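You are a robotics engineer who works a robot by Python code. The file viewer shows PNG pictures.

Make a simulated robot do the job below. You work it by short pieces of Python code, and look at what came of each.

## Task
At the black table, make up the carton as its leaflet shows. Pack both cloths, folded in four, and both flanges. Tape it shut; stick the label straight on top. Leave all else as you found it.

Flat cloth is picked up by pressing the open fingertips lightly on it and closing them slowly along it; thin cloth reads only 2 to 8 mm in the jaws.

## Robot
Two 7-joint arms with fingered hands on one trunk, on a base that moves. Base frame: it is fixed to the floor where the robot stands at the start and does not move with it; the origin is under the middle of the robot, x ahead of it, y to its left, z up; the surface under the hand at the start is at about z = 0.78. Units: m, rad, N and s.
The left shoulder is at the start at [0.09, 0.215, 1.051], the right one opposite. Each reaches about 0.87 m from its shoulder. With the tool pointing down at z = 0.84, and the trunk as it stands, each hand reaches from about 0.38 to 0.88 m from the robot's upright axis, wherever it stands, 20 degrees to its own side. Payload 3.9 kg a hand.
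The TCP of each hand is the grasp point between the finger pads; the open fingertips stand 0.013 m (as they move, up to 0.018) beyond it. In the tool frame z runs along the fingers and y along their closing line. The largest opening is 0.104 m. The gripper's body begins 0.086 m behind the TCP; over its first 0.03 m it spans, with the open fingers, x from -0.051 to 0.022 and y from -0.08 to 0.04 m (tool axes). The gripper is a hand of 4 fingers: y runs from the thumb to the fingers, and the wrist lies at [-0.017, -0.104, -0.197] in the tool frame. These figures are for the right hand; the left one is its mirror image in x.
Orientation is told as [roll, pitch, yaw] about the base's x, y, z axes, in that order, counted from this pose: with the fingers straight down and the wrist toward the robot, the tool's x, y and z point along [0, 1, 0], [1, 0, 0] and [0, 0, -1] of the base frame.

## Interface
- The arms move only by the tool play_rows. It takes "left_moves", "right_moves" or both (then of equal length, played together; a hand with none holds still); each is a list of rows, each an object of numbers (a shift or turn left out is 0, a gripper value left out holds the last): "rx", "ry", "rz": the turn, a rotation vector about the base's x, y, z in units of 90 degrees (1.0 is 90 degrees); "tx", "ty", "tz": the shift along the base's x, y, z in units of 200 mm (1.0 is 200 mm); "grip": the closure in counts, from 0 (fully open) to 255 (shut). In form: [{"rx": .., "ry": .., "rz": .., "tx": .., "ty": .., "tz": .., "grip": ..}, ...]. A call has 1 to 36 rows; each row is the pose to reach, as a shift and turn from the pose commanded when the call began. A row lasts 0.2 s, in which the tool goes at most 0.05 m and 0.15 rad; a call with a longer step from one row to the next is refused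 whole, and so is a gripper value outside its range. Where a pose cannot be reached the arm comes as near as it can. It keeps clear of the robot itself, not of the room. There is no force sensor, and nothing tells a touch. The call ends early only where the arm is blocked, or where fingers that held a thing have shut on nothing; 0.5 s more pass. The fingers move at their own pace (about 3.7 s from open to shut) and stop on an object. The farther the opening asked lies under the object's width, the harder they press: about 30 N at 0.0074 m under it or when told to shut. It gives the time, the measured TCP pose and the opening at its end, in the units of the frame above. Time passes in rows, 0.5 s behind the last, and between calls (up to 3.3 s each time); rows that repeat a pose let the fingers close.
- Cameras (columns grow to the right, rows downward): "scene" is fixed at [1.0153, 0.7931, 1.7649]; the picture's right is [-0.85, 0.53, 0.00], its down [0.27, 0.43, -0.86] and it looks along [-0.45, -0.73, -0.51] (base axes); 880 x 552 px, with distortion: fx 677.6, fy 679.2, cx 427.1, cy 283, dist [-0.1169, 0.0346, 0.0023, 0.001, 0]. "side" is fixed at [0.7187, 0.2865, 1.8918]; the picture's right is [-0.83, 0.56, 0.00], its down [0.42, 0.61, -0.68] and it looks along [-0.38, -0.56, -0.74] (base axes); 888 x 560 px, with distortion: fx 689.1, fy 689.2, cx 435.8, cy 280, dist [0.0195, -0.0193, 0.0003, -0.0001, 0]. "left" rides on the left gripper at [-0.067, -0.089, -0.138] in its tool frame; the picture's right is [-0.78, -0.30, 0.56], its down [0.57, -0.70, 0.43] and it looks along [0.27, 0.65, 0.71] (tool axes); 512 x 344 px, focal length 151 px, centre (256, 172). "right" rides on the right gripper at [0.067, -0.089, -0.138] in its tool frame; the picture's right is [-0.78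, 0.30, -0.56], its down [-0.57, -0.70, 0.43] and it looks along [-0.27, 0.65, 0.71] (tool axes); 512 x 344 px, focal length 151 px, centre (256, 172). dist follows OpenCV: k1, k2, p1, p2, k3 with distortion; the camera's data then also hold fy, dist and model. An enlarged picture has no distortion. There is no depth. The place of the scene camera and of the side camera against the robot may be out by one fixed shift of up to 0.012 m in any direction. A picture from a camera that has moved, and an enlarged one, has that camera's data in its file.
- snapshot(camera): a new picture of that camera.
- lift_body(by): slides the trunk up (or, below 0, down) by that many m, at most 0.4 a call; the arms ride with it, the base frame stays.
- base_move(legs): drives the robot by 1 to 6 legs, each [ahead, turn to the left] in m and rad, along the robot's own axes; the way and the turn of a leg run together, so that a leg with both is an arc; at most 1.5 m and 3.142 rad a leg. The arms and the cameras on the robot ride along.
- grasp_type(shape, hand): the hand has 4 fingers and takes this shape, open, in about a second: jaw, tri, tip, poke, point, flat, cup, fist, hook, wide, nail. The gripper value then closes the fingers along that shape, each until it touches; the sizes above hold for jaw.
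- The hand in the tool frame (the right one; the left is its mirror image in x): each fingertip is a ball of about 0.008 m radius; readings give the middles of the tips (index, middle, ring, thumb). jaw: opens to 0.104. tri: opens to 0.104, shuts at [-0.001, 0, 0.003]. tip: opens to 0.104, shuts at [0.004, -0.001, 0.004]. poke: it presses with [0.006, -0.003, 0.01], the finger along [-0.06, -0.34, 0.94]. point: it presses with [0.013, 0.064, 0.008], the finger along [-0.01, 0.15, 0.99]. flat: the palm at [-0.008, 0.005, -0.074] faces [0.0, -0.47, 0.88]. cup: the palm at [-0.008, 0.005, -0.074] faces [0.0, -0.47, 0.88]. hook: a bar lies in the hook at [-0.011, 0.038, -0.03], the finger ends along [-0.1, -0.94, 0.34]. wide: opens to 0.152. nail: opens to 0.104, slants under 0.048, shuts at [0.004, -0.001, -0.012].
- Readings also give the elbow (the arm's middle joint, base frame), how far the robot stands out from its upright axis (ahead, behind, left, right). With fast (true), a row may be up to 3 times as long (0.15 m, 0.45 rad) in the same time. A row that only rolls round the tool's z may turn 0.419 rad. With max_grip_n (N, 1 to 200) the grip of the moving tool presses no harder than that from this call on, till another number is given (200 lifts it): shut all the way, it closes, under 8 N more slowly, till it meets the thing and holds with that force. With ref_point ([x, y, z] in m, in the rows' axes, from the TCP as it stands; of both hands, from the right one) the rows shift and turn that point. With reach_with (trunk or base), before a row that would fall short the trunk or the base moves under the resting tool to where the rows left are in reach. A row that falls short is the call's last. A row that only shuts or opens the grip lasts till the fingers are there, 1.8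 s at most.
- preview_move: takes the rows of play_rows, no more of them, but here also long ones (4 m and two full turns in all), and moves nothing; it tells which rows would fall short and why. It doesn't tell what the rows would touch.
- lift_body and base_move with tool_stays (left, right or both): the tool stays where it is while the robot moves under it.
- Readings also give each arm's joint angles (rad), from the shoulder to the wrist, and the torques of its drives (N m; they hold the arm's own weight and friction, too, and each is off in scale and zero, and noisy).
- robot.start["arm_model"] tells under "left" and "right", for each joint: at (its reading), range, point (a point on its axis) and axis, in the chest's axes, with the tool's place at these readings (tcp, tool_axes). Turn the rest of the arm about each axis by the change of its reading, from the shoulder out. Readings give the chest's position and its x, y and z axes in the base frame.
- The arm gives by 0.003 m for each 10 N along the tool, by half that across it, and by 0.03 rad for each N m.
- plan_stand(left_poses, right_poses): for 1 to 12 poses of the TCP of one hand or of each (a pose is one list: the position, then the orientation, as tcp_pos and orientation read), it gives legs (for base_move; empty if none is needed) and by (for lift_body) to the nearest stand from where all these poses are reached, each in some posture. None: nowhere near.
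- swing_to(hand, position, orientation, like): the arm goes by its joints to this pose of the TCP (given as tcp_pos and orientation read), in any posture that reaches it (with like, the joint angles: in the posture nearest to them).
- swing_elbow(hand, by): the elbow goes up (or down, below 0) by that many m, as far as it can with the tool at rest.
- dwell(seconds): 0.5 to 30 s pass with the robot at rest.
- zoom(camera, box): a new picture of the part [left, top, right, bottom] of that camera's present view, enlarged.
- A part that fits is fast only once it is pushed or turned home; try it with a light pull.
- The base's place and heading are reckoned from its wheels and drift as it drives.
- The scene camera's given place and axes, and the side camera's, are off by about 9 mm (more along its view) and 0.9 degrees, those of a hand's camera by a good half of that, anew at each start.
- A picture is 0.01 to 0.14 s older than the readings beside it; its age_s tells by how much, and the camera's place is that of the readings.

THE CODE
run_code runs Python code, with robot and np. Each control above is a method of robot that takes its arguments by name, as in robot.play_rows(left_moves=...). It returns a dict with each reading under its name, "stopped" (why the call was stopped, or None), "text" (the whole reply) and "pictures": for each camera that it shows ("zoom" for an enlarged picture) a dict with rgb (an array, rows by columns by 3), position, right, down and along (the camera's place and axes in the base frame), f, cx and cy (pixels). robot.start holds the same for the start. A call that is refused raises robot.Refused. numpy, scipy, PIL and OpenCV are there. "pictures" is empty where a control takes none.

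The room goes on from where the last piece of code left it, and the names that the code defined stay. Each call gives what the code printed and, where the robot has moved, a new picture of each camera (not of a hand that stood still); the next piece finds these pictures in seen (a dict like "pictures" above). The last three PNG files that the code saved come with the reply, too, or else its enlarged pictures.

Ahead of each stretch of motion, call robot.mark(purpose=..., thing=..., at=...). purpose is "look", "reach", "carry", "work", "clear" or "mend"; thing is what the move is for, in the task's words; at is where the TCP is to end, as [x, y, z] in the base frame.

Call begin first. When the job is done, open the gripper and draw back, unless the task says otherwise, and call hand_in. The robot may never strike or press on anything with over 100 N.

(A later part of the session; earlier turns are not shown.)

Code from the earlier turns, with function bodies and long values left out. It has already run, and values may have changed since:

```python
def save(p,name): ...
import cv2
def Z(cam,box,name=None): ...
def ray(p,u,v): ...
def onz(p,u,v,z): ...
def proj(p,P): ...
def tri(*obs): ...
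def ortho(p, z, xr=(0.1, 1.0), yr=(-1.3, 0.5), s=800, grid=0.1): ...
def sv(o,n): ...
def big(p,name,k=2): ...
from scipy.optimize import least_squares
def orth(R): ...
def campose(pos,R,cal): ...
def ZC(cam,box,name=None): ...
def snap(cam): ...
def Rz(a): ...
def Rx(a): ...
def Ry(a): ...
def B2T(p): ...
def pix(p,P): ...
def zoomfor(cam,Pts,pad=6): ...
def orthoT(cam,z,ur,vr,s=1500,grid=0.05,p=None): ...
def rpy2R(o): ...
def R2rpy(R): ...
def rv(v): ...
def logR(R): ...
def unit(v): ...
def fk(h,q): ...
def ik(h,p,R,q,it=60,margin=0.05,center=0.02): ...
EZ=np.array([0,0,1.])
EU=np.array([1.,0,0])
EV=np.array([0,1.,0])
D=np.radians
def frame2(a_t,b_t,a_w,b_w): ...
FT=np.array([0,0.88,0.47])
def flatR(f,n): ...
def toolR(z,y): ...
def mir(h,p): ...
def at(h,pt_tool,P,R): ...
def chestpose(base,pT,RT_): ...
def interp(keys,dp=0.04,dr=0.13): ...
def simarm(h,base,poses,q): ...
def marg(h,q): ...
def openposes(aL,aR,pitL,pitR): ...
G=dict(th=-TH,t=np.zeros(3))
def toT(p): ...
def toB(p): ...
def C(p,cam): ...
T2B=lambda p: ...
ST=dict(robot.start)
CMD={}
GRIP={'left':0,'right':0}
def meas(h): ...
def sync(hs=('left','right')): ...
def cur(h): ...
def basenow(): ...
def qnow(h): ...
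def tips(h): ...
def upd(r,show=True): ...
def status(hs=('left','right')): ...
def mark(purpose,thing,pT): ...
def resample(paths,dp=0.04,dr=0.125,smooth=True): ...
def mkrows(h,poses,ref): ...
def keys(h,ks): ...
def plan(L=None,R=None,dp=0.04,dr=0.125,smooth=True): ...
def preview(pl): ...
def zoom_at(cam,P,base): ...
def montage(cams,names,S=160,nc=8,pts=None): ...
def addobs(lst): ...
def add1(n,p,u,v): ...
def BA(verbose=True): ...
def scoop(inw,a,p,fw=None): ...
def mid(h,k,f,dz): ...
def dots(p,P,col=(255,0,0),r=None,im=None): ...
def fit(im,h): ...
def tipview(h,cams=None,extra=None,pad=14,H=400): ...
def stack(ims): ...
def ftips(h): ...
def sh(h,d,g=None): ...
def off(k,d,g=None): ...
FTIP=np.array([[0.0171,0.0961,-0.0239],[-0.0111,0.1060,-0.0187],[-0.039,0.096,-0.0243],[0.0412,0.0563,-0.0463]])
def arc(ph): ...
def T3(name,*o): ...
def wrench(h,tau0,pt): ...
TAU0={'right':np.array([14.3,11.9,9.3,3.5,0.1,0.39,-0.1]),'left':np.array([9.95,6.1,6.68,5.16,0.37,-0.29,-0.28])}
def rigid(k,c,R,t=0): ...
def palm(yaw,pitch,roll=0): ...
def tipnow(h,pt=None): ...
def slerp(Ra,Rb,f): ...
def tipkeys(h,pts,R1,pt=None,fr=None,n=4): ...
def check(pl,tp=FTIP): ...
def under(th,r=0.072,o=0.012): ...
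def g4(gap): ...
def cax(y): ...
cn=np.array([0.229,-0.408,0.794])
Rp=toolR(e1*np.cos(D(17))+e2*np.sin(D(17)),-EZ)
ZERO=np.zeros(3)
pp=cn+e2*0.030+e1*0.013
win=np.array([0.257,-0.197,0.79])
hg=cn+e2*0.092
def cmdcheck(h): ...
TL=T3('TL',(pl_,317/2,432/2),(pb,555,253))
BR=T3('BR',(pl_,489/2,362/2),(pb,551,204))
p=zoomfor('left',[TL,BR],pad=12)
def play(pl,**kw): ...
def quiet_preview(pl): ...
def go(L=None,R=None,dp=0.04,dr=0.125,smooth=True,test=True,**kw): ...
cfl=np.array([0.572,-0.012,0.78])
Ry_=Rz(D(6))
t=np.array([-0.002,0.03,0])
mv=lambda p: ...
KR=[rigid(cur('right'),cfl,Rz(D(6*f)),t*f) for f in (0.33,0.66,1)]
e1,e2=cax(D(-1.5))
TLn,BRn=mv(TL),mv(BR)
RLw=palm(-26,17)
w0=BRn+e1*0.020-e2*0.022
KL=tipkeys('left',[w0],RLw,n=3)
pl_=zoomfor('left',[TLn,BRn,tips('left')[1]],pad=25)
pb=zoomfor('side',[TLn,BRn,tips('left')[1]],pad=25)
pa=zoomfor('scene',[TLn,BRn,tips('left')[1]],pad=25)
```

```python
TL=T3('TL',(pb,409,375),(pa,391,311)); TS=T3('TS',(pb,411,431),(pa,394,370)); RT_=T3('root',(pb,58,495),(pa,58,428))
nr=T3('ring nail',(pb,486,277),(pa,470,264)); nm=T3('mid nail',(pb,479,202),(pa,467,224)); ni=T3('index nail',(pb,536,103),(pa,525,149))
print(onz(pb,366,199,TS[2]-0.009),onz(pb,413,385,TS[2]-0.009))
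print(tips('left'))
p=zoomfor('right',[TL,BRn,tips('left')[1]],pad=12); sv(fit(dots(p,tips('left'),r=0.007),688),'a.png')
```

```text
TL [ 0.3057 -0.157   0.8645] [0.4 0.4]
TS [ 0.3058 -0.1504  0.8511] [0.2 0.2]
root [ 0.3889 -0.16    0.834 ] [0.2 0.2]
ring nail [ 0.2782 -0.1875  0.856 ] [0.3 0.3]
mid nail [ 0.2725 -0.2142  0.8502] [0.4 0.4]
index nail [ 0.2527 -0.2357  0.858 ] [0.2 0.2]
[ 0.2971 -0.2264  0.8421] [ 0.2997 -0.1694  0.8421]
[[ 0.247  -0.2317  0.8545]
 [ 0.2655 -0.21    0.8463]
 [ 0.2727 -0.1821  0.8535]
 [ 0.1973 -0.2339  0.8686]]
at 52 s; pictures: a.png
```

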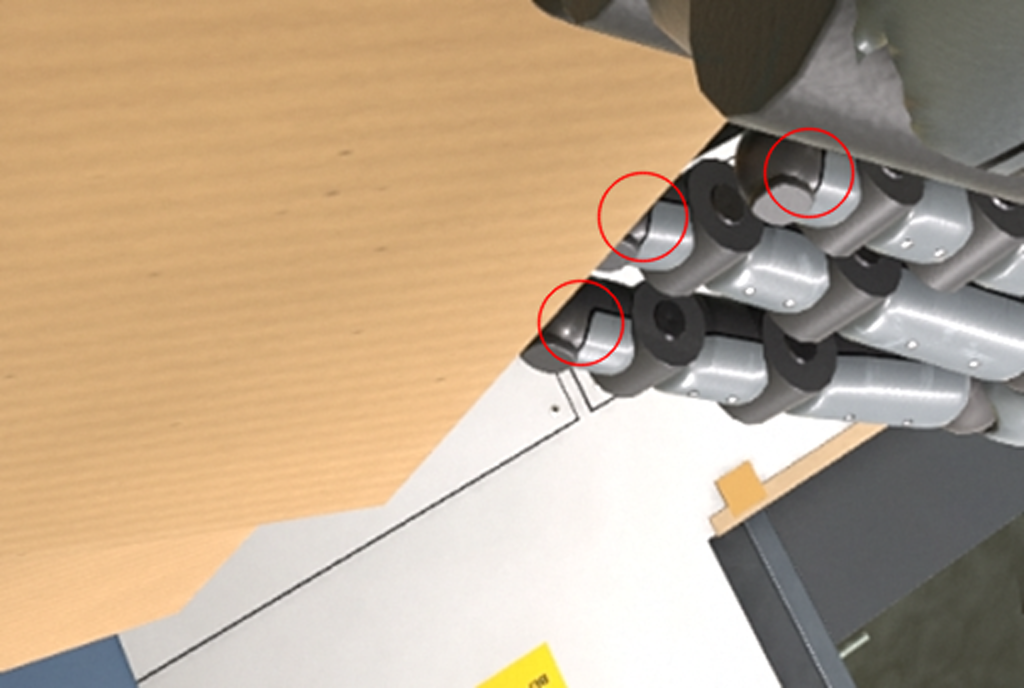

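```python
LT=np.array(ST['left_fingertips']); 
def lpose(yaw,pitch,mid_ring_at,roll=None):
    best=None
    for r in ([roll] if roll is not None else np.arange(-30,30,0.5)):
        R=palm(yaw,pitch,r); W=LT@R.T; d=(W[2]-W[1]); e=abs(d[2]+(d@e2)*np.tan(D(15))-0.0005)
        if best is None or e<best[0]: best=(e,r,R,W)
    e,r,R,W=best; p=np.asarray(mid_ring_at)-W[2]; print('roll',r,W+p); return (p,R)
sl=unit(e2*np.cos(D(15))-EZ*np.sin(D(15)))
mouth=np.array([0.2995,-0.186,0.8525])
k=lpose(-31,8,mouth-sl*0.014)
mark('reach','carton flaps',k[0]); go(L=[k],dp=0.02,dr=0.08); status(); print(tips('left'))
pb=zoomfor('side',[TL,tips('left')[0],tips('left')[1]],pad=20); save(pb,'b.png')
pa=zoomfor('scene',[TL,tips('left')[0],tips('left')[1]],pad=20); save(pa,'c.png')
pl_=zoomfor('left',[TL,BRn,tips('left')[1]],pad=25); big(pl_,'a.png')
```

```text
roll -15.5 [[ 0.2588 -0.2319  0.8718]
 [ 0.278  -0.2143  0.8577]
 [ 0.286  -0.1856  0.8561]
 [ 0.209  -0.2285  0.8853]]
t 53.0 base [-0.145 -0.018 -0.093  1.145]
left tcp [ 0.1874 -0.1905  0.8143] err [-0.3  0.3 -0. ] mm [ 0.1 -0.3 -0.2] gap 0.0 q [ 1.73  0.27 -1.87  2.15 -2.85  1.35 -0.7 ] tau [12.64, 3.79, 6.18, 2.93, -0.75, 0.99, -0.27]
right tcp [ 0.3226 -0.3996  0.8388] err [-0.1  0.5  1.8] mm [-0.2 -1.1 -0.1] gap 0.0024 q [ 0.48  1.09 -0.42  1.25  2.08 -1.87  2.37] tau [12.15, 11.62, 7.56, 2.55, 0.2, -0.53, 0.63]
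[[ 0.258  -0.2321  0.8721]
 [ 0.2774 -0.2144  0.8581]
 [ 0.2854 -0.1858  0.8567]
 [ 0.2082 -0.2285  0.8854]]
at 53 s; pictures: scene, left, side, b.png, c.png, a.png
```

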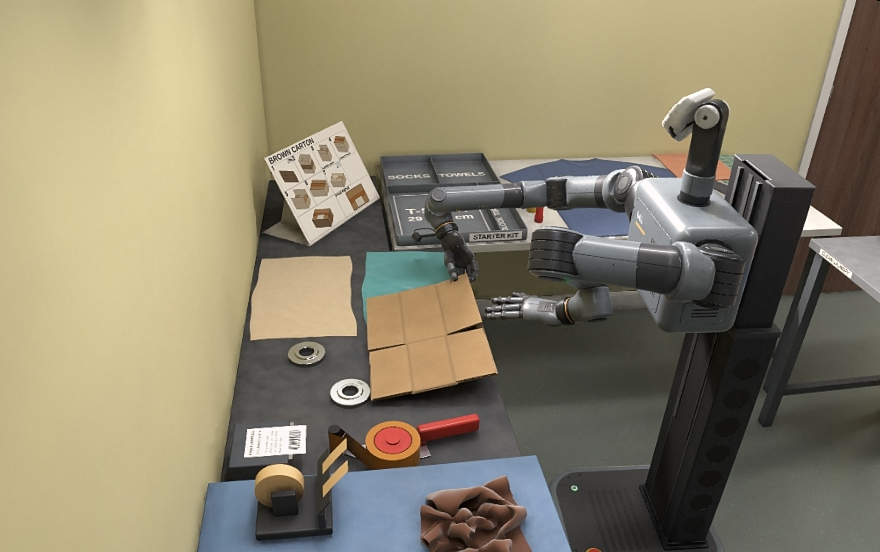

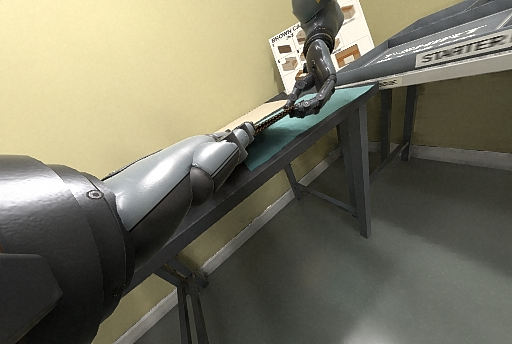

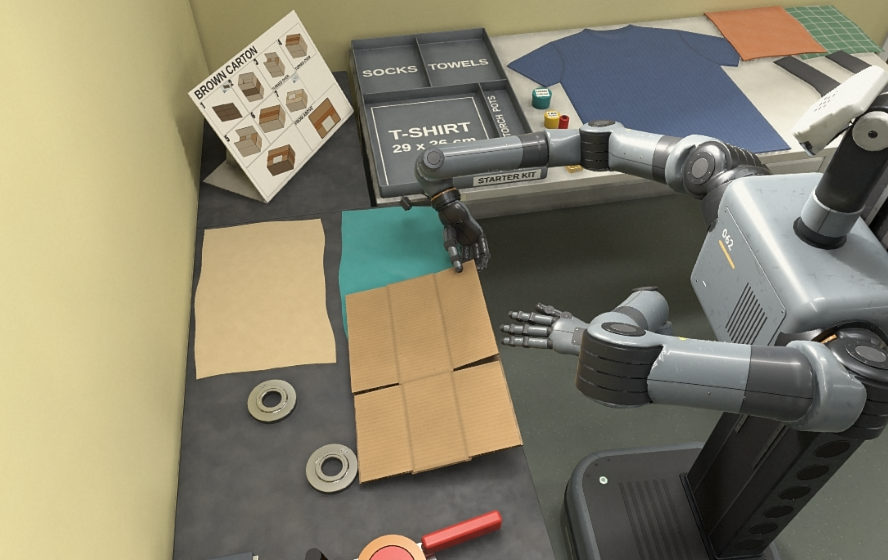

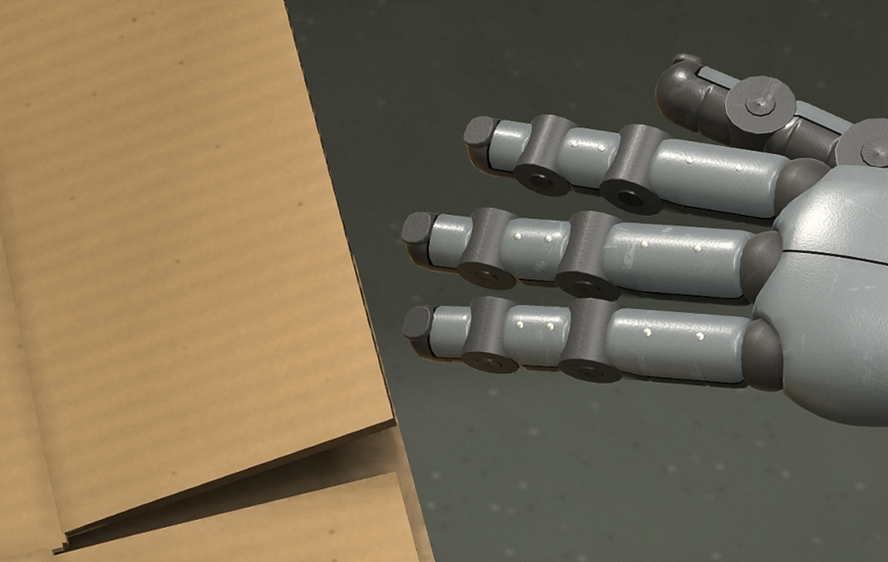

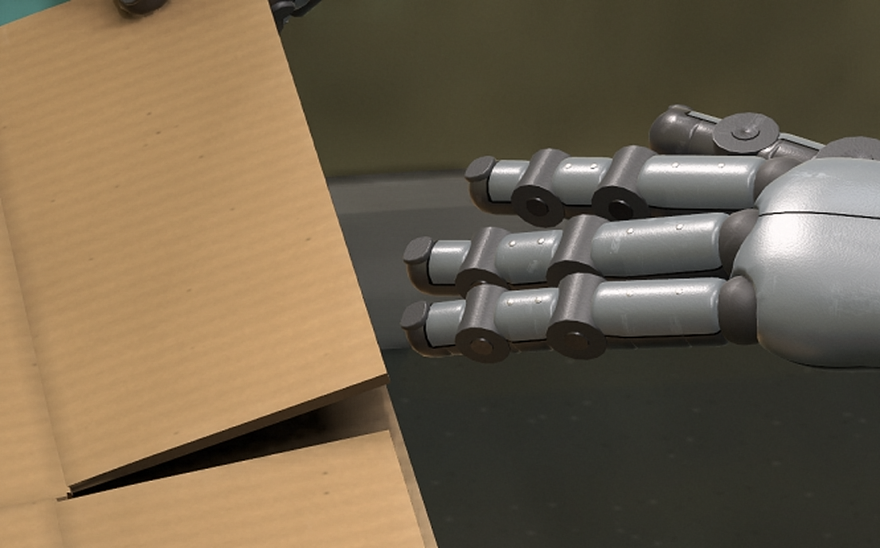

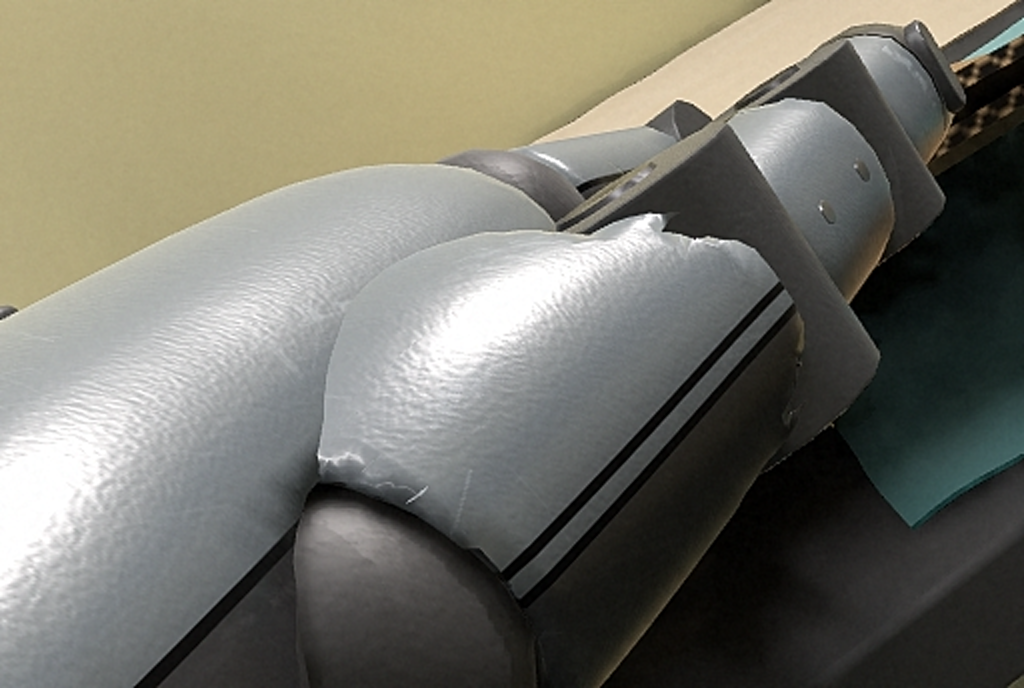

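```python
TL=T3('TL',(pb,391,420),(pa,386,374)); TS=T3('TS',(pb,395,473),(pa,388,430)); nr=T3('ring nail',(pb,417,320),(pa,413,314)); nm=T3('mid nail',(pb,417,225),(pa,416,248))
# the nail's middle should run 6 mm under the upper flap's lower face (3.2 mm under TL) at the flap's edge
zn=nr[2]-(TL[0]-nr[0])*np.tan(D(15)); dz=(TL[2]-0.001-0.0032-0.0048)-zn; print('dz',dz)
dz=float(np.clip(dz,-0.003,0.003))
TAU0['left']=np.array(ST['left_joint torques'])
k1=sh('left',EZ*dz+sl*0.006); k2=off(k1,sl*0.028-e1*0.003)
mark('work','carton flaps',k2[0]); go(L=[k1,k2],dp=0.01); status(); print(tips('left'),wrench('left',TAU0['left'],tips('left')[2]))
save(zoomfor('side',[TL,tips('left')[0],tips('left')[1]],pad=30),'b.png')
save(zoomfor('scene',[TL,tips('left')[0],tips('left')[1]],pad=30),'c.png')
```

```text
TL [ 0.3057 -0.1578  0.8648] [0.1 0.1]
TS [ 0.3058 -0.1506  0.8519] [0.1 0.1]
ring nail [ 0.2909 -0.1893  0.8617] [0.3 0.3]
mid nail [ 0.2839 -0.2177  0.8639] [0.4 0.4]
dz -0.0019728729063280825
t 54.5 base [-0.145 -0.018 -0.091  1.146]
left tcp [ 0.2198 -0.194   0.8039] err [-0.7  0.7  0.4] mm [ 0.3 -0.3 -0.2] gap 0.0 q [ 1.8   0.25 -1.94  2.07 -2.85  1.23 -0.64] tau [13.28, 5.16, 6.26, 1.76, -1.14, 1.23, -0.13]
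right tcp [ 0.323  -0.3991  0.8395] err [0.3 1.  2.5] mm [-0.2 -1.2 -0.3] gap 0.0028 q [ 0.48  1.09 -0.42  1.25  2.08 -1.87  2.37] tau [12.0, 11.49, 6.58, 1.85, -0.15, -0.81, 0.59]
[[ 0.2905 -0.2356  0.8615]
 [ 0.3116 -0.2174  0.8503]
 [ 0.3185 -0.1887  0.8491]
 [ 0.2406 -0.2321  0.8748]] [ 3.1853 -1.3919 -0.2207]
at 54 s; pictures: scene, left, side, b.png, c.png
```

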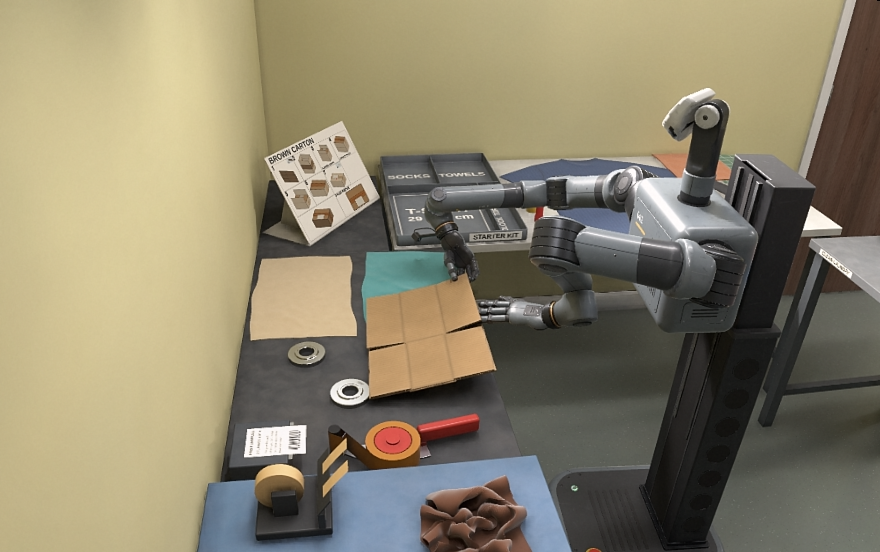

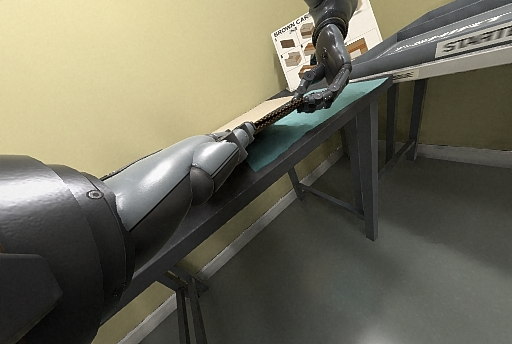

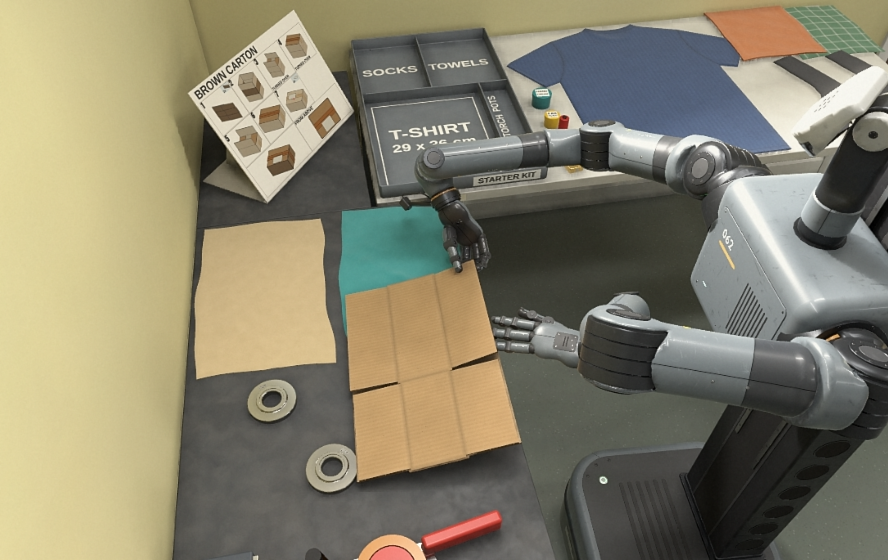

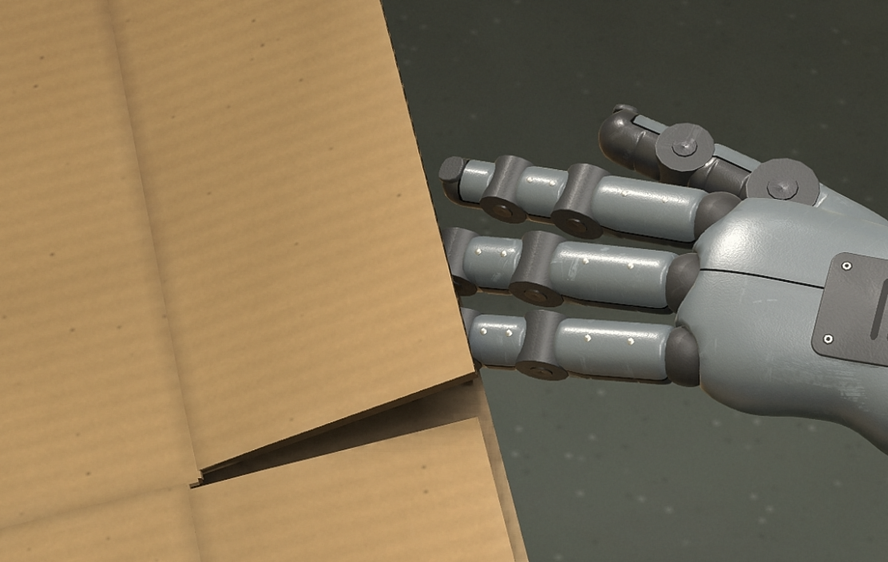

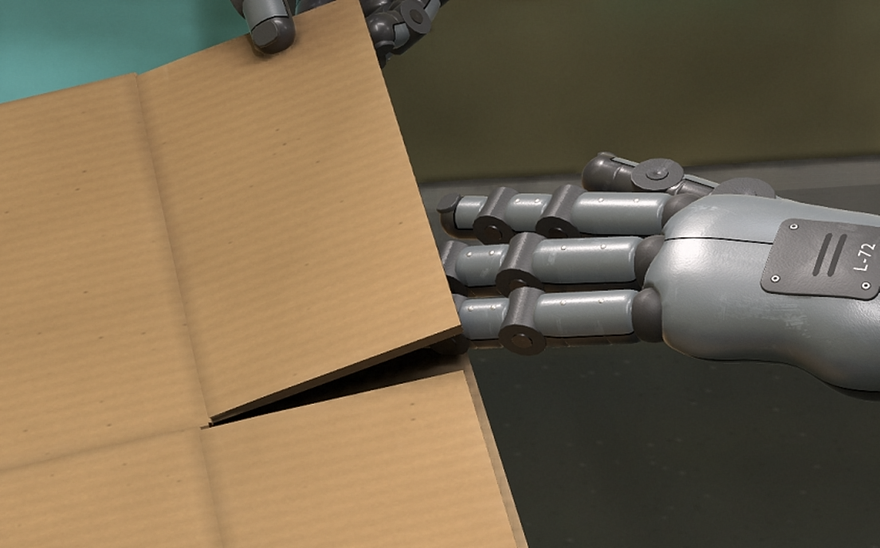

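```python
ring=LT[2]
def about(h,pt_tool,dR,d=0):
    p,R=cur(h); c=p+R@pt_tool; return (c+dR@(p-c)+d,dR@R)
Lk=[about('left',ring,rv(e1*D(a)),np.array([du,0,dz])) for a,du,dz in ((1,-0.001,-0.012),(5,-0.003,-0.025),(9,-0.004,-0.04))]
Rk=[about('right',ZERO,rv(e1*D(-a)),0) for a in (7,14,20)]
mark('work','carton',Lk[-1][0]); go(L=Lk,R=Rk,dp=0.008,max_grip_n=12); status(); print(tips('left'),wrench('left',TAU0['left'],tips('left')[2])); print(ST['right_fingertips'])
Z('scene',[355,265,525,410],'a.png')
big(Z('left',[190,60,350,180]),'b.png')
```

```text
t 56.0 base [-0.144 -0.018 -0.091  1.147]
left tcp [ 0.2115 -0.1948  0.781 ] err [ 0.4 -0.3  1.6] mm [-0.2 -0.7 -0.2] gap 0.0 q [ 1.78  0.26 -1.96  2.02 -2.81  1.08 -0.59] tau [11.28, 2.5, 4.82, 2.98, -0.16, 0.58, -0.08]
right tcp [ 0.322  -0.3995  0.8374] err [-0.7  0.6  0.4] mm [-0.2 -0.5  0.1] gap 0.0032 q [ 0.28  1.16 -0.28  1.45  2.06 -1.63  2.13] tau [13.07, 13.08, 10.02, 2.42, 0.61, -0.22, 0.22]
[[ 0.29   -0.2363  0.8276]
 [ 0.3098 -0.2188  0.8139]
 [ 0.3148 -0.1894  0.8102]
 [ 0.2427 -0.2326  0.8482]] [ 0.673   0.1024 -3.9464]
[[0.0079, 0.0086, 0.0043], [-0.0117, 0.0144, 0.0046], [-0.0304, 0.0163, 0.0], [0.0005, -0.0087, 0.0033]]
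at 56 s; pictures: scene, right, left, side, a.png, b.png
```

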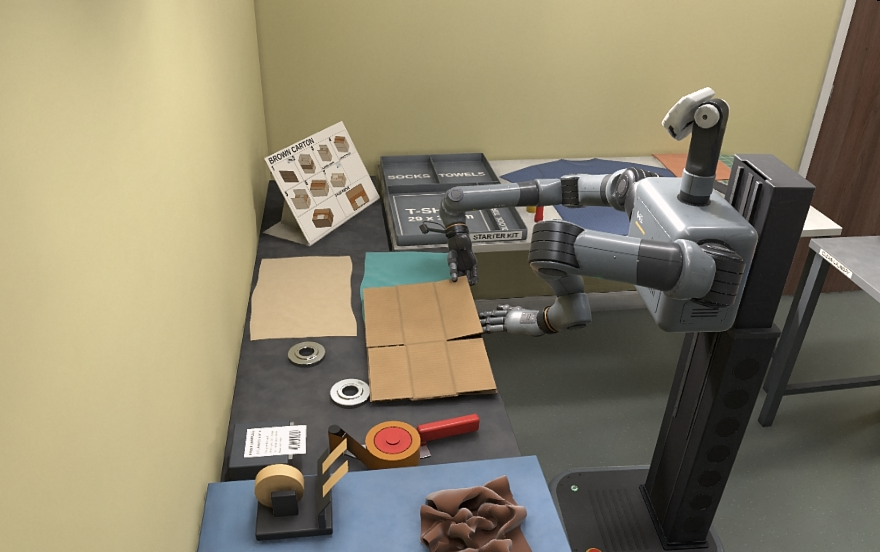

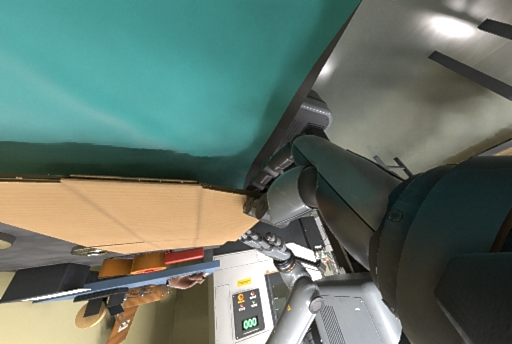

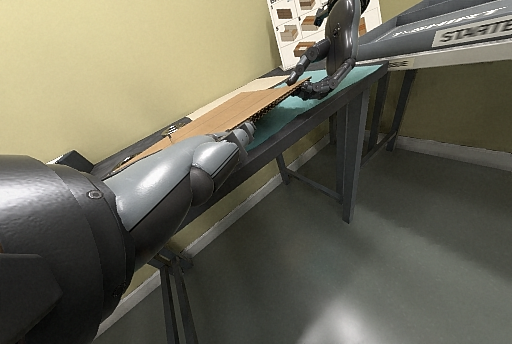

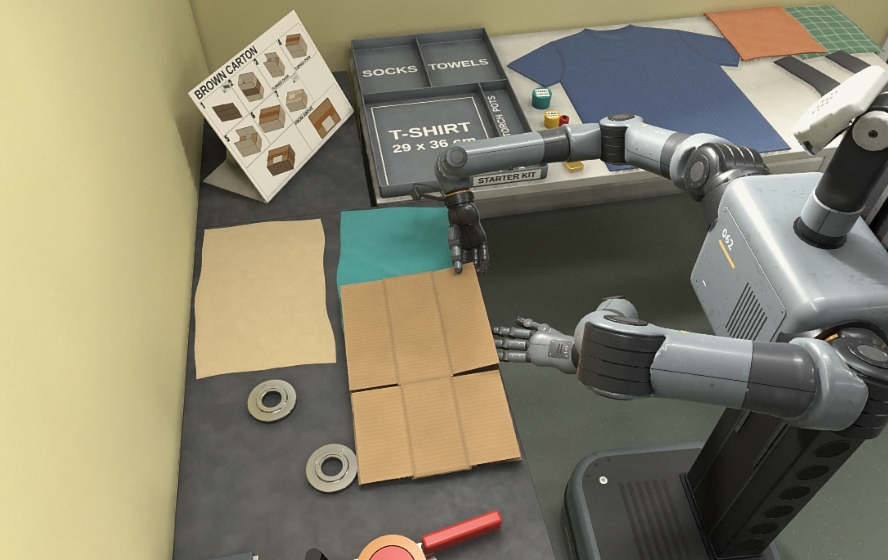

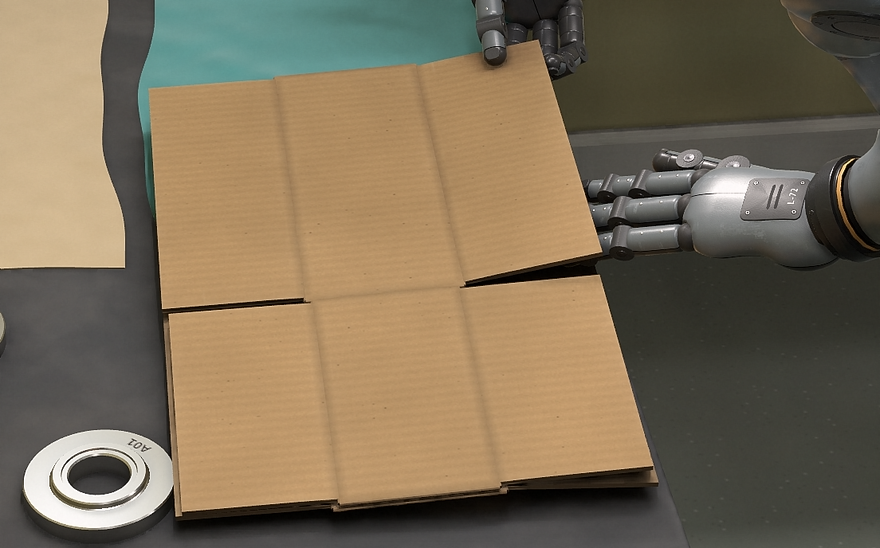

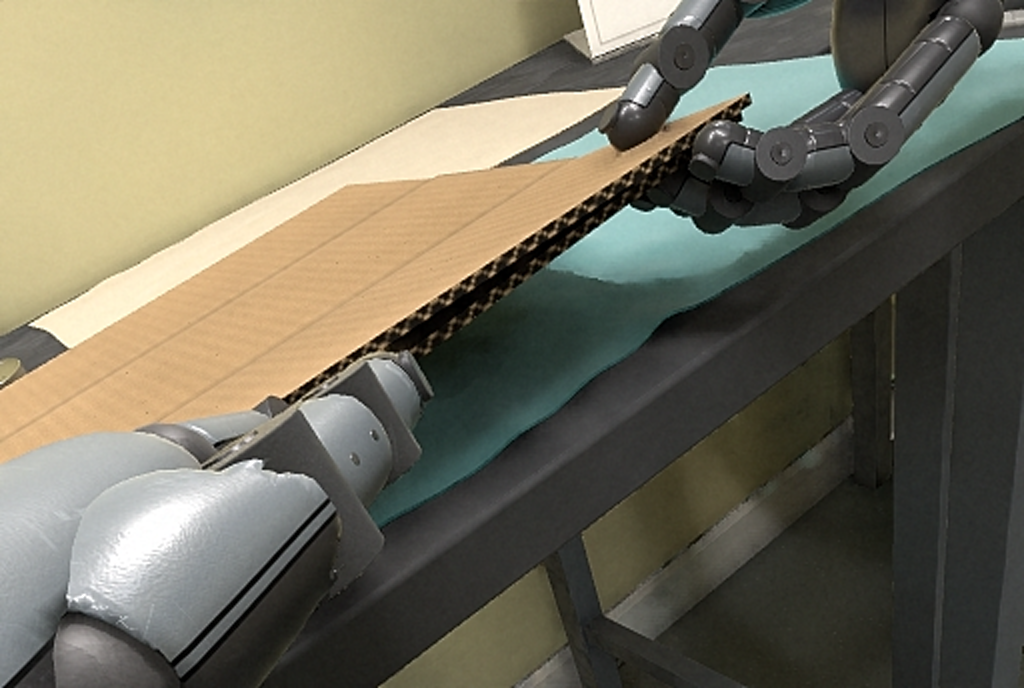

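```python
mr=(LT[1]+LT[2])/2; fdir=cur('left')[1]@FT
Lk=[about('left',mr,rv(fdir*D(a)),np.array([du,0,dz])) for a,du,dz in ((5,0.003,-0.008),(9,0.013,-0.014),(9,0.024,-0.018),(9,0.025,-0.026))]
print(LT@Lk[-1][1].T+Lk[-1][0])
Rk=[sh('right',EZ*z) for z in (0.004,0.008,0.01,0.012)]
go(L=Lk,R=Rk,dp=0.008); status(); print(tips('left'),wrench('left',TAU0['left'],tips('left')[2])); print(ST['right_fingertips'])
Z('scene',[335,265,525,415],'a.png')
big(Z('left',[190,60,350,180]),'b.png')
```

```text
[[ 0.3127 -0.2369  0.793 ]
 [ 0.3315 -0.218   0.7799]
 [ 0.3404 -0.1896  0.7815]
 [ 0.2642 -0.234   0.8107]]
t 57.9 base [-0.145 -0.018 -0.091  1.147]
left tcp [ 0.2374 -0.1865  0.7506] err [-1.8 -0.1  3.4] mm [-0.1 -2.2 -0.7] gap 0.0959 q [ 1.78  0.18 -2.04  1.9  -2.79  1.07 -0.7 ] tau [11.12, 5.37, 2.42, 0.34, 0.3, 0.81, 0.14]
right tcp [ 0.3229 -0.3988  0.8494] err [0.2 1.3 0.4] mm [-0.2 -0.5 -0.1] gap 0.0049 q [ 0.28  1.17 -0.27  1.47  2.07 -1.63  2.15] tau [12.81, 13.84, 10.4, 2.94, 0.88, -0.94, -0.03]
[[ 0.3074 -0.237   0.7978]
 [ 0.3312 -0.2191  0.7938]
 [ 0.3374 -0.1907  0.7909]
 [ 0.2594 -0.2343  0.8151]] [ 8.5714 -0.2185 -9.9312]
[[0.0083, 0.0116, 0.0041], [-0.0103, 0.0174, 0.0063], [-0.031, 0.017, -0.0005], [-0.0007, -0.0093, 0.0027]]
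at 58 s; pictures: scene, right, left, side, a.png, b.png
```

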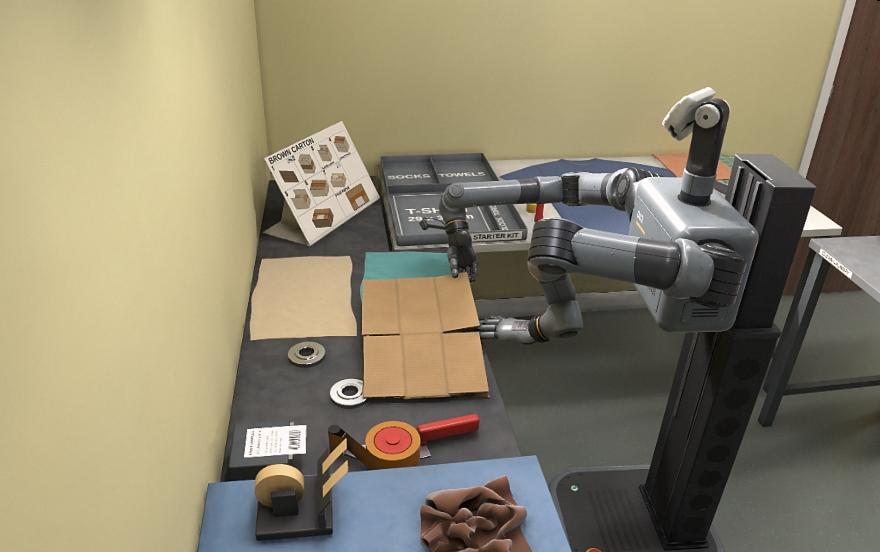

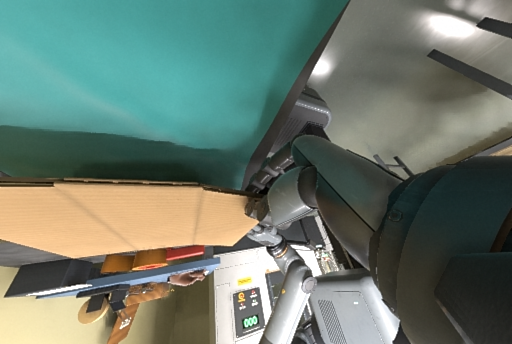

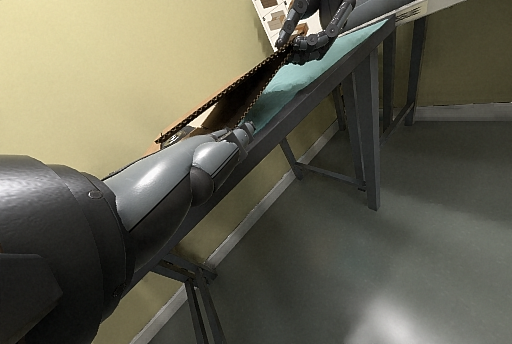

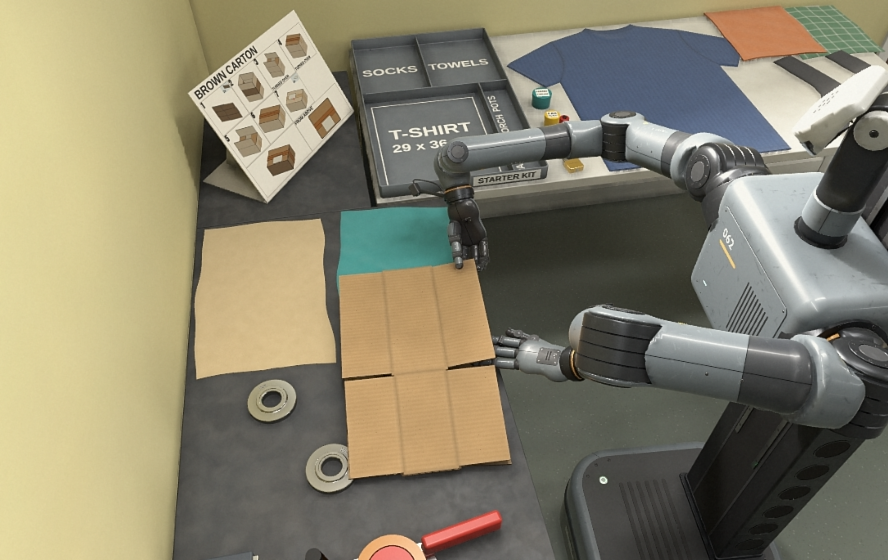

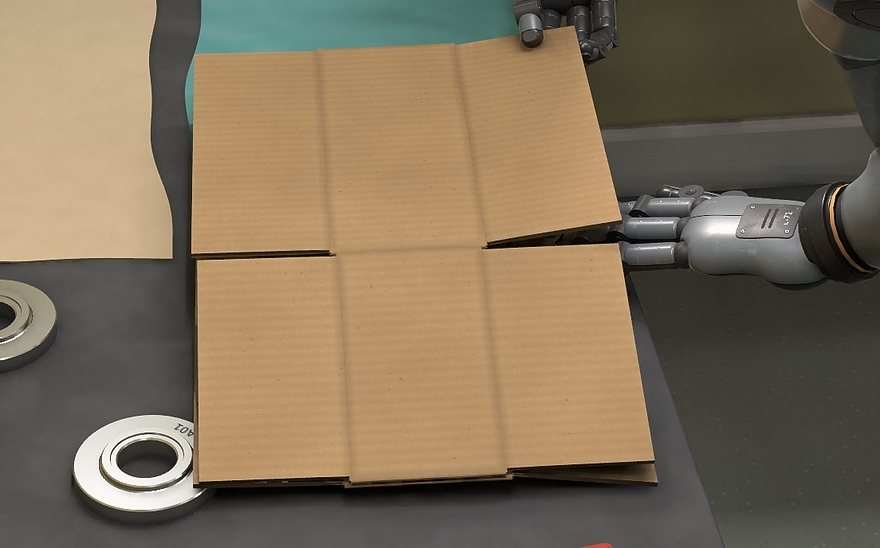

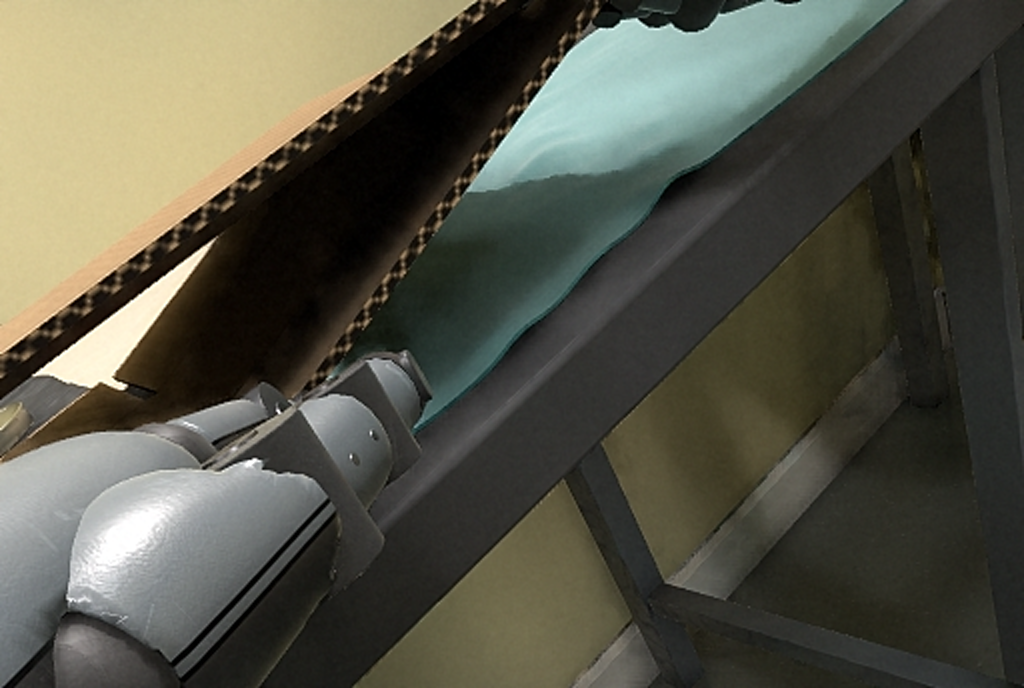

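```python
e1,e2=cax(D(-4))
Rk=[];Lk=[]
for f in (0.25,0.5,0.75,1):
    a=17+18*f
    d=0.168*(e1*(np.cos(D(17))-np.cos(D(a)))+EZ*(np.sin(D(a))-np.sin(D(17))))-e2*0.024*min(1,2*f)
    Rk.append(about('right',ZERO,rv(e2*D(-9*f))@rv(e1*D(-6*f)),d)); Lk.append(sh('left',-e2*0.026*min(1,2*f)+EZ*0.001))
mark('work','carton',Rk[-1][0]); go(L=Lk,R=Rk,dp=0.01,max_grip_n=8); status(); print(tips('left'),wrench('left',TAU0['left'],tips('left')[2])); print(ST['right_fingertips'])
pa=ZC('scene',[335,245,525,415],'a.png'); pb=ZC('side',[320,220,560,490],'b.png')
```

```text
t 60.0 base [-0.145 -0.018 -0.091  1.147]
left tcp [ 0.2151 -0.1838  0.7512] err [1.9 0.8 3. ] mm [ 0.  -2.  -0.2] gap 0.0959 q [ 1.77  0.16 -2.02  1.95 -2.78  1.13 -0.69] tau [10.67, 1.75, 4.2, 2.85, 0.25, -0.29, 0.0]
right tcp [ 0.2998 -0.3757  0.8977] err [-0.6 -0.3  1.5] mm [-0.4 -0.1  0. ] gap 0.0046 q [ 0.09  1.38 -0.12  1.83  2.08 -1.46  2.27] tau [11.47, 11.33, 11.13, 1.78, 0.72, 0.16, -0.03]
[[ 0.2862 -0.2325  0.7977]
 [ 0.3098 -0.2166  0.7923]
 [ 0.3153 -0.1871  0.7911]
 [ 0.2378 -0.2315  0.8155]] [ 2.0983 -1.2158 -9.1546]
[[0.0084, 0.0135, 0.0051], [-0.0111, 0.0188, 0.007], [-0.0312, 0.0126, -0.0009], [-0.0008, -0.011, 0.0035]]
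at 60 s; pictures: scene, right, left, side, a.png, b.png
```

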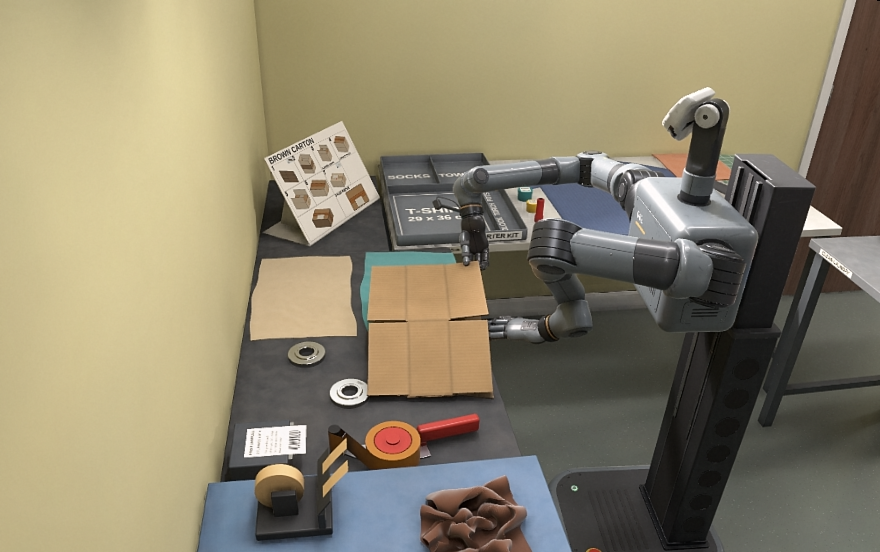

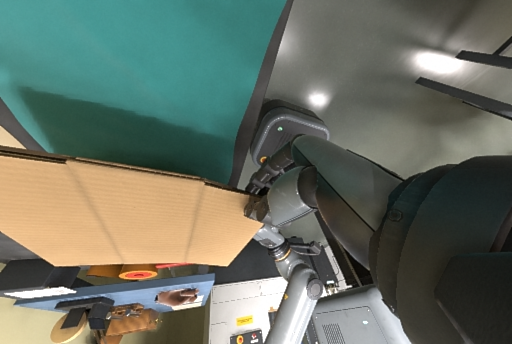

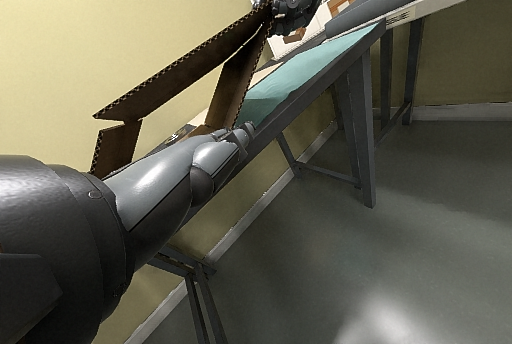

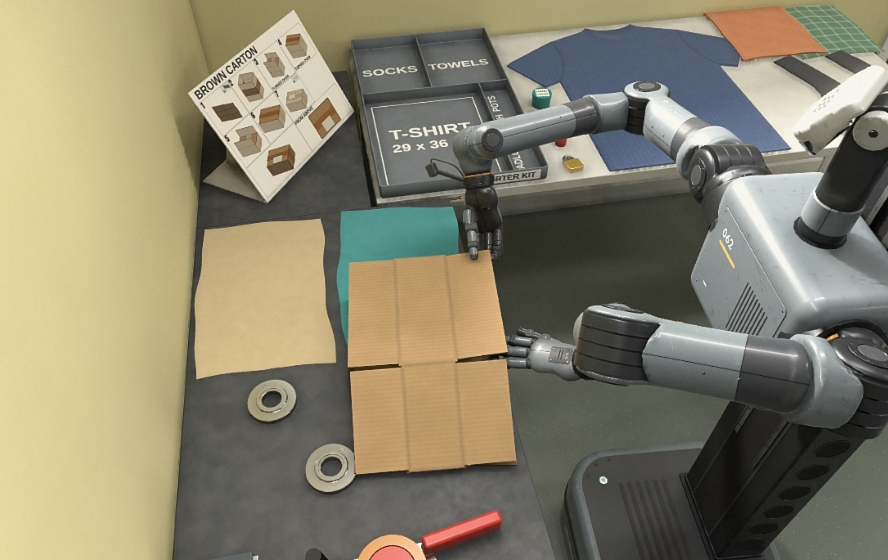

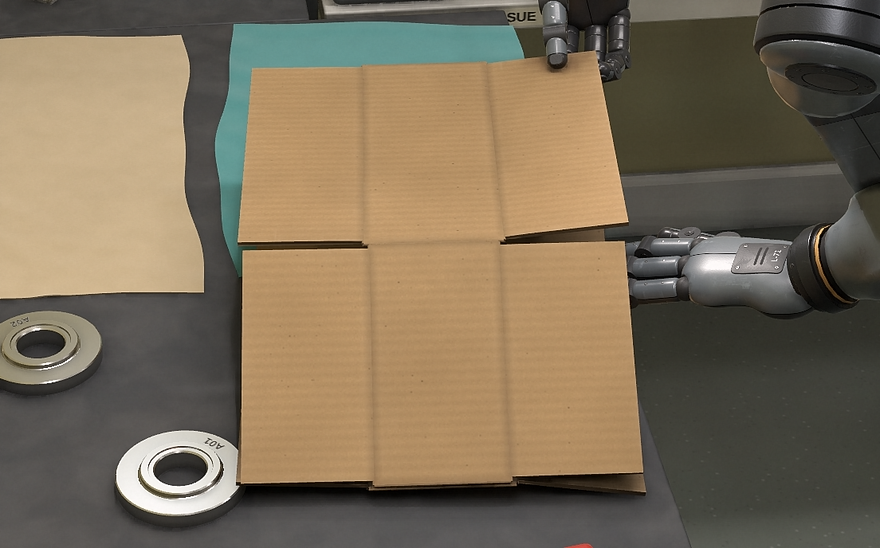

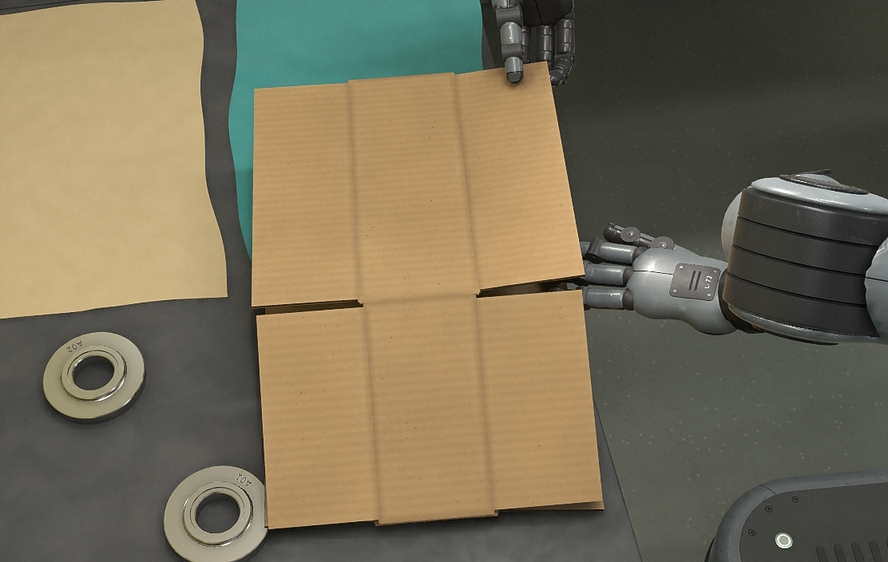

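```python
CP=dict(L=0.256,W=0.183,hl=0.0505,hs=0.047,fl=0.090,t=0.0032,ins=0.0032)
# state: pos(3), rotvec(3), phi, flap angles N0..N3, F0..F3 (inward positive)
def cframe(x):
    L,W=CP['L'],CP['W']; ph=x[6]
    cs=np.array([[0,0,0],[L,0,0],[L+W*np.cos(ph),W*np.sin(ph),0],[W*np.cos(ph),W*np.sin(ph),0]]); cs-=cs.mean(0)
    return cs,rv(x[3:6])
def cpt(x,w,end,r,s,o=1):
    """wall w, end 'N'/'F', r: 0 hinge..1 flap tip (or -1 for the wall's own corner), s 0..1 along the wall, o 1 outer/0 inner face"""
    cs,R=cframe(x); a,b=cs[w],cs[(w+1)%4]; d=unit(b-a); nin=np.cross(EZ,d); sg=1 if end=='N' else -1
    h=CP['hl'] if w%2==0 else CP['hs']
    if r<0: P=a+(b-a)*s+EZ*sg*h*(-r)-nin*CP['t']*o
    else:
        th=x[7+w+(0 if end=='N' else 4)]; f=EZ*sg*np.cos(th)+nin*np.sin(th); n=-nin*np.cos(th)+EZ*sg*np.sin(th)
        a2=a+d*CP['ins']; b2=b-d*CP['ins']; P=a2+(b2-a2)*s+EZ*sg*h+f*CP['fl']*r+n*CP['t']*o
    return x[:3]+R@P
def cedges(x,o=1):
    E=[]
    for w in range(4):
        for s in(0,1): E.append((cpt(x,w,'N',-1,s,o),cpt(x,w,'F',-1,s,o)))
        for e in'NF':
            q=[cpt(x,w,e,0,0,o),cpt(x,w,e,1,0,o),cpt(x,w,e,1,1,o),cpt(x,w,e,0,1,o)]
            E+=[(q[i],q[(i+1)%4]) for i in range(4)]
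    return E
def cdraw(p,x,im=None,col=(0,0,255),label=True):
    im=np.ascontiguousarray(np.asarray(p['rgb']).astype('uint8')) if im is None else im
    ov=im.copy()
    for a,b in cedges(x):
        P=a+(b-a)*np.linspace(0,1,8)[:,None]; u,v=pix(p,P)
        if (np.abs(u)<5000).all() and (u>-999).all() and (np.abs(v)<5000).all(): cv2.polylines(ov,[np.int32(np.round(np.c_[u,v]*8))],False,col,1,cv2.LINE_AA,3)
    im=cv2.addWeighted(im,0.5,ov,0.5,0)
    if label:
        for w in range(4):
            for e in'NF':
                u,v=pix(p,cpt(x,w,e,0.8,0.15)[None])
                if abs(u[0])<5000 and abs(v[0])<5000: cv2.putText(im,e+str(w),(int(u[0]),int(v[0])),0,0.4,(255,0,255),1)
    return im
def cfit(x0,picks,sig=None,geo=(),ground=None):
    sig=np.r_[[0.1]*3,[0.5]*3,0.5,[0.3]*8] if sig is None else sig
    g0=[CP[k] for k in geo]
    def f(y):
        for k,val in zip(geo,y[15:]): CP[k]=val
        x=y[:15]; r=[]
        for p,u,v,key in picks:
            P=cpt(x,*key); uu,vv=pix(p,P[None]); sc=((P-p['position'])@p['along'])/p['f']/(0.0007 if p['cam'] in('scene','side') else 0.002)
            r+=[(uu[0]-u)*sc,(vv[0]-v)*sc]
        if ground: r+=[(cpt(x,*k)[2]-0.78)/0.001 for k in ground]
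        return np.r_[r,(x-x0)/sig,(y[15:]-g0)/0.002]
    s=least_squares(f,np.r_[x0,g0],loss='soft_l1',f_scale=2); r=f(s.x); x=s.x[:15]
    print('res',np.round(np.hypot(r[0:2*len(picks):2],r[1:2*len(picks):2]),1)); cshow(x); return x
def cshow(x):
    R=rv(x[3:6]); print('centre',x[:3],'x',R[:,0],'z',R[:,2],'phi %.1f'%np.degrees(x[6]),'N',np.round(np.degrees(x[7:11]),1),'F',np.round(np.degrees(x[11:]),1))
X=np.r_[0.42,-0.19,0.845,logR(np.stack([-EV,EZ,-EU],1)),D(33),np.zeros(8)]
picks=[(pa,252,68,(2,'F',1,0)),(pb,254,88,(2,'F',1,0)),(pa,595,52,(2,'N',1,0)),(pb,547,62,(2,'N',1,0)),
(pa,238,241,(2,'F',1,1)),(pb,251,305,(2,'F',1,1)),(pa,627,222,(2,'N',1,1)),(pb,585,274,(2,'N',1,1)),
(pa,243,250,(3,'F',1,0)),(pb,257,315,(3,'F',1,0)),(pa,624,241,(3,'N',1,0)),(pb,582,290,(3,'N',1,0)),
(pa,241,483,(3,'F',1,1)),(pb,268,528,(3,'F',1,1)),(pa,642,472,(3,'N',1,1)),(pb,602,501,(3,'N',1,1)),
(pa,646,491,(0,'N',1,0,0)),(pb,604,509,(0,'N',1,0,0)),(pa,361,65,(2,'F',-1,0)),(pb,349,80,(2,'F',-1,0)),(pb,454,72,(2,'N',-1,0)),(pa,486,61,(2,'N',-1,0)),
(pa,501,242,(3,'N',-1,0)),(pb,476,294,(3,'N',-1,0)),(pa,367,246,(3,'F',-1,0)),(pb,363,304,(3,'F',-1,0))]
X=cfit(X,picks,geo=('L','W','hl','hs','fl','ins')); print(CP)
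sv(cdraw(pb,X),'a.png'); sv(fit(cdraw(snap('left'),X),688),'b.png')
for k in [(0,'N',0,0),(0,'N',0,1),(0,'F',0,0),(0,'F',0,1),(0,'N',1,1),(1,'N',1,1)]: print(k,cpt(X,*k))
```

```text
res [0.6 0.6 0.7 0.9 0.3 0.9 1.4 1.1 0.3 0.8 0.6 0.5 0.6 1.2 0.9 0.4 0.5 1.  0.8 2.1 0.4 1.4 1.2 0.7 1.3 1.2]
centre [ 0.4298 -0.1967  0.8397] x [-0.1131 -0.9936  0.0065] z [-0.9933  0.1132  0.0234] phi 30.8 N [-8.4  0.  -5.9 -2.2] F [ 0.  -0.  -1.3 -2.9]
{'L': np.float64(0.25711931021328527), 'W': np.float64(0.17994845521124053), 'hl': np.float64(0.051286087855654), 'hs': np.float64(0.04744093913856548), 'fl': np.float64(0.08923043490825908), 't': 0.0032, 'ins': np.float64(0.003727781834596865)}
(0, 'N', 0, 0) [0.401  0.0097 0.7904]
(0, 'N', 0, 1) [ 0.3728 -0.2384  0.7921]
(0, 'F', 0, 0) [ 0.5025 -0.0019  0.788 ]
(0, 'F', 0, 1) [ 0.4742 -0.2499  0.7896]
(0, 'N', 1, 1) [ 0.2848 -0.2284  0.7811]
(1, 'N', 1, 1) [ 0.272  -0.3841  0.8856]
at 60 s; pictures: a.png, b.png
```

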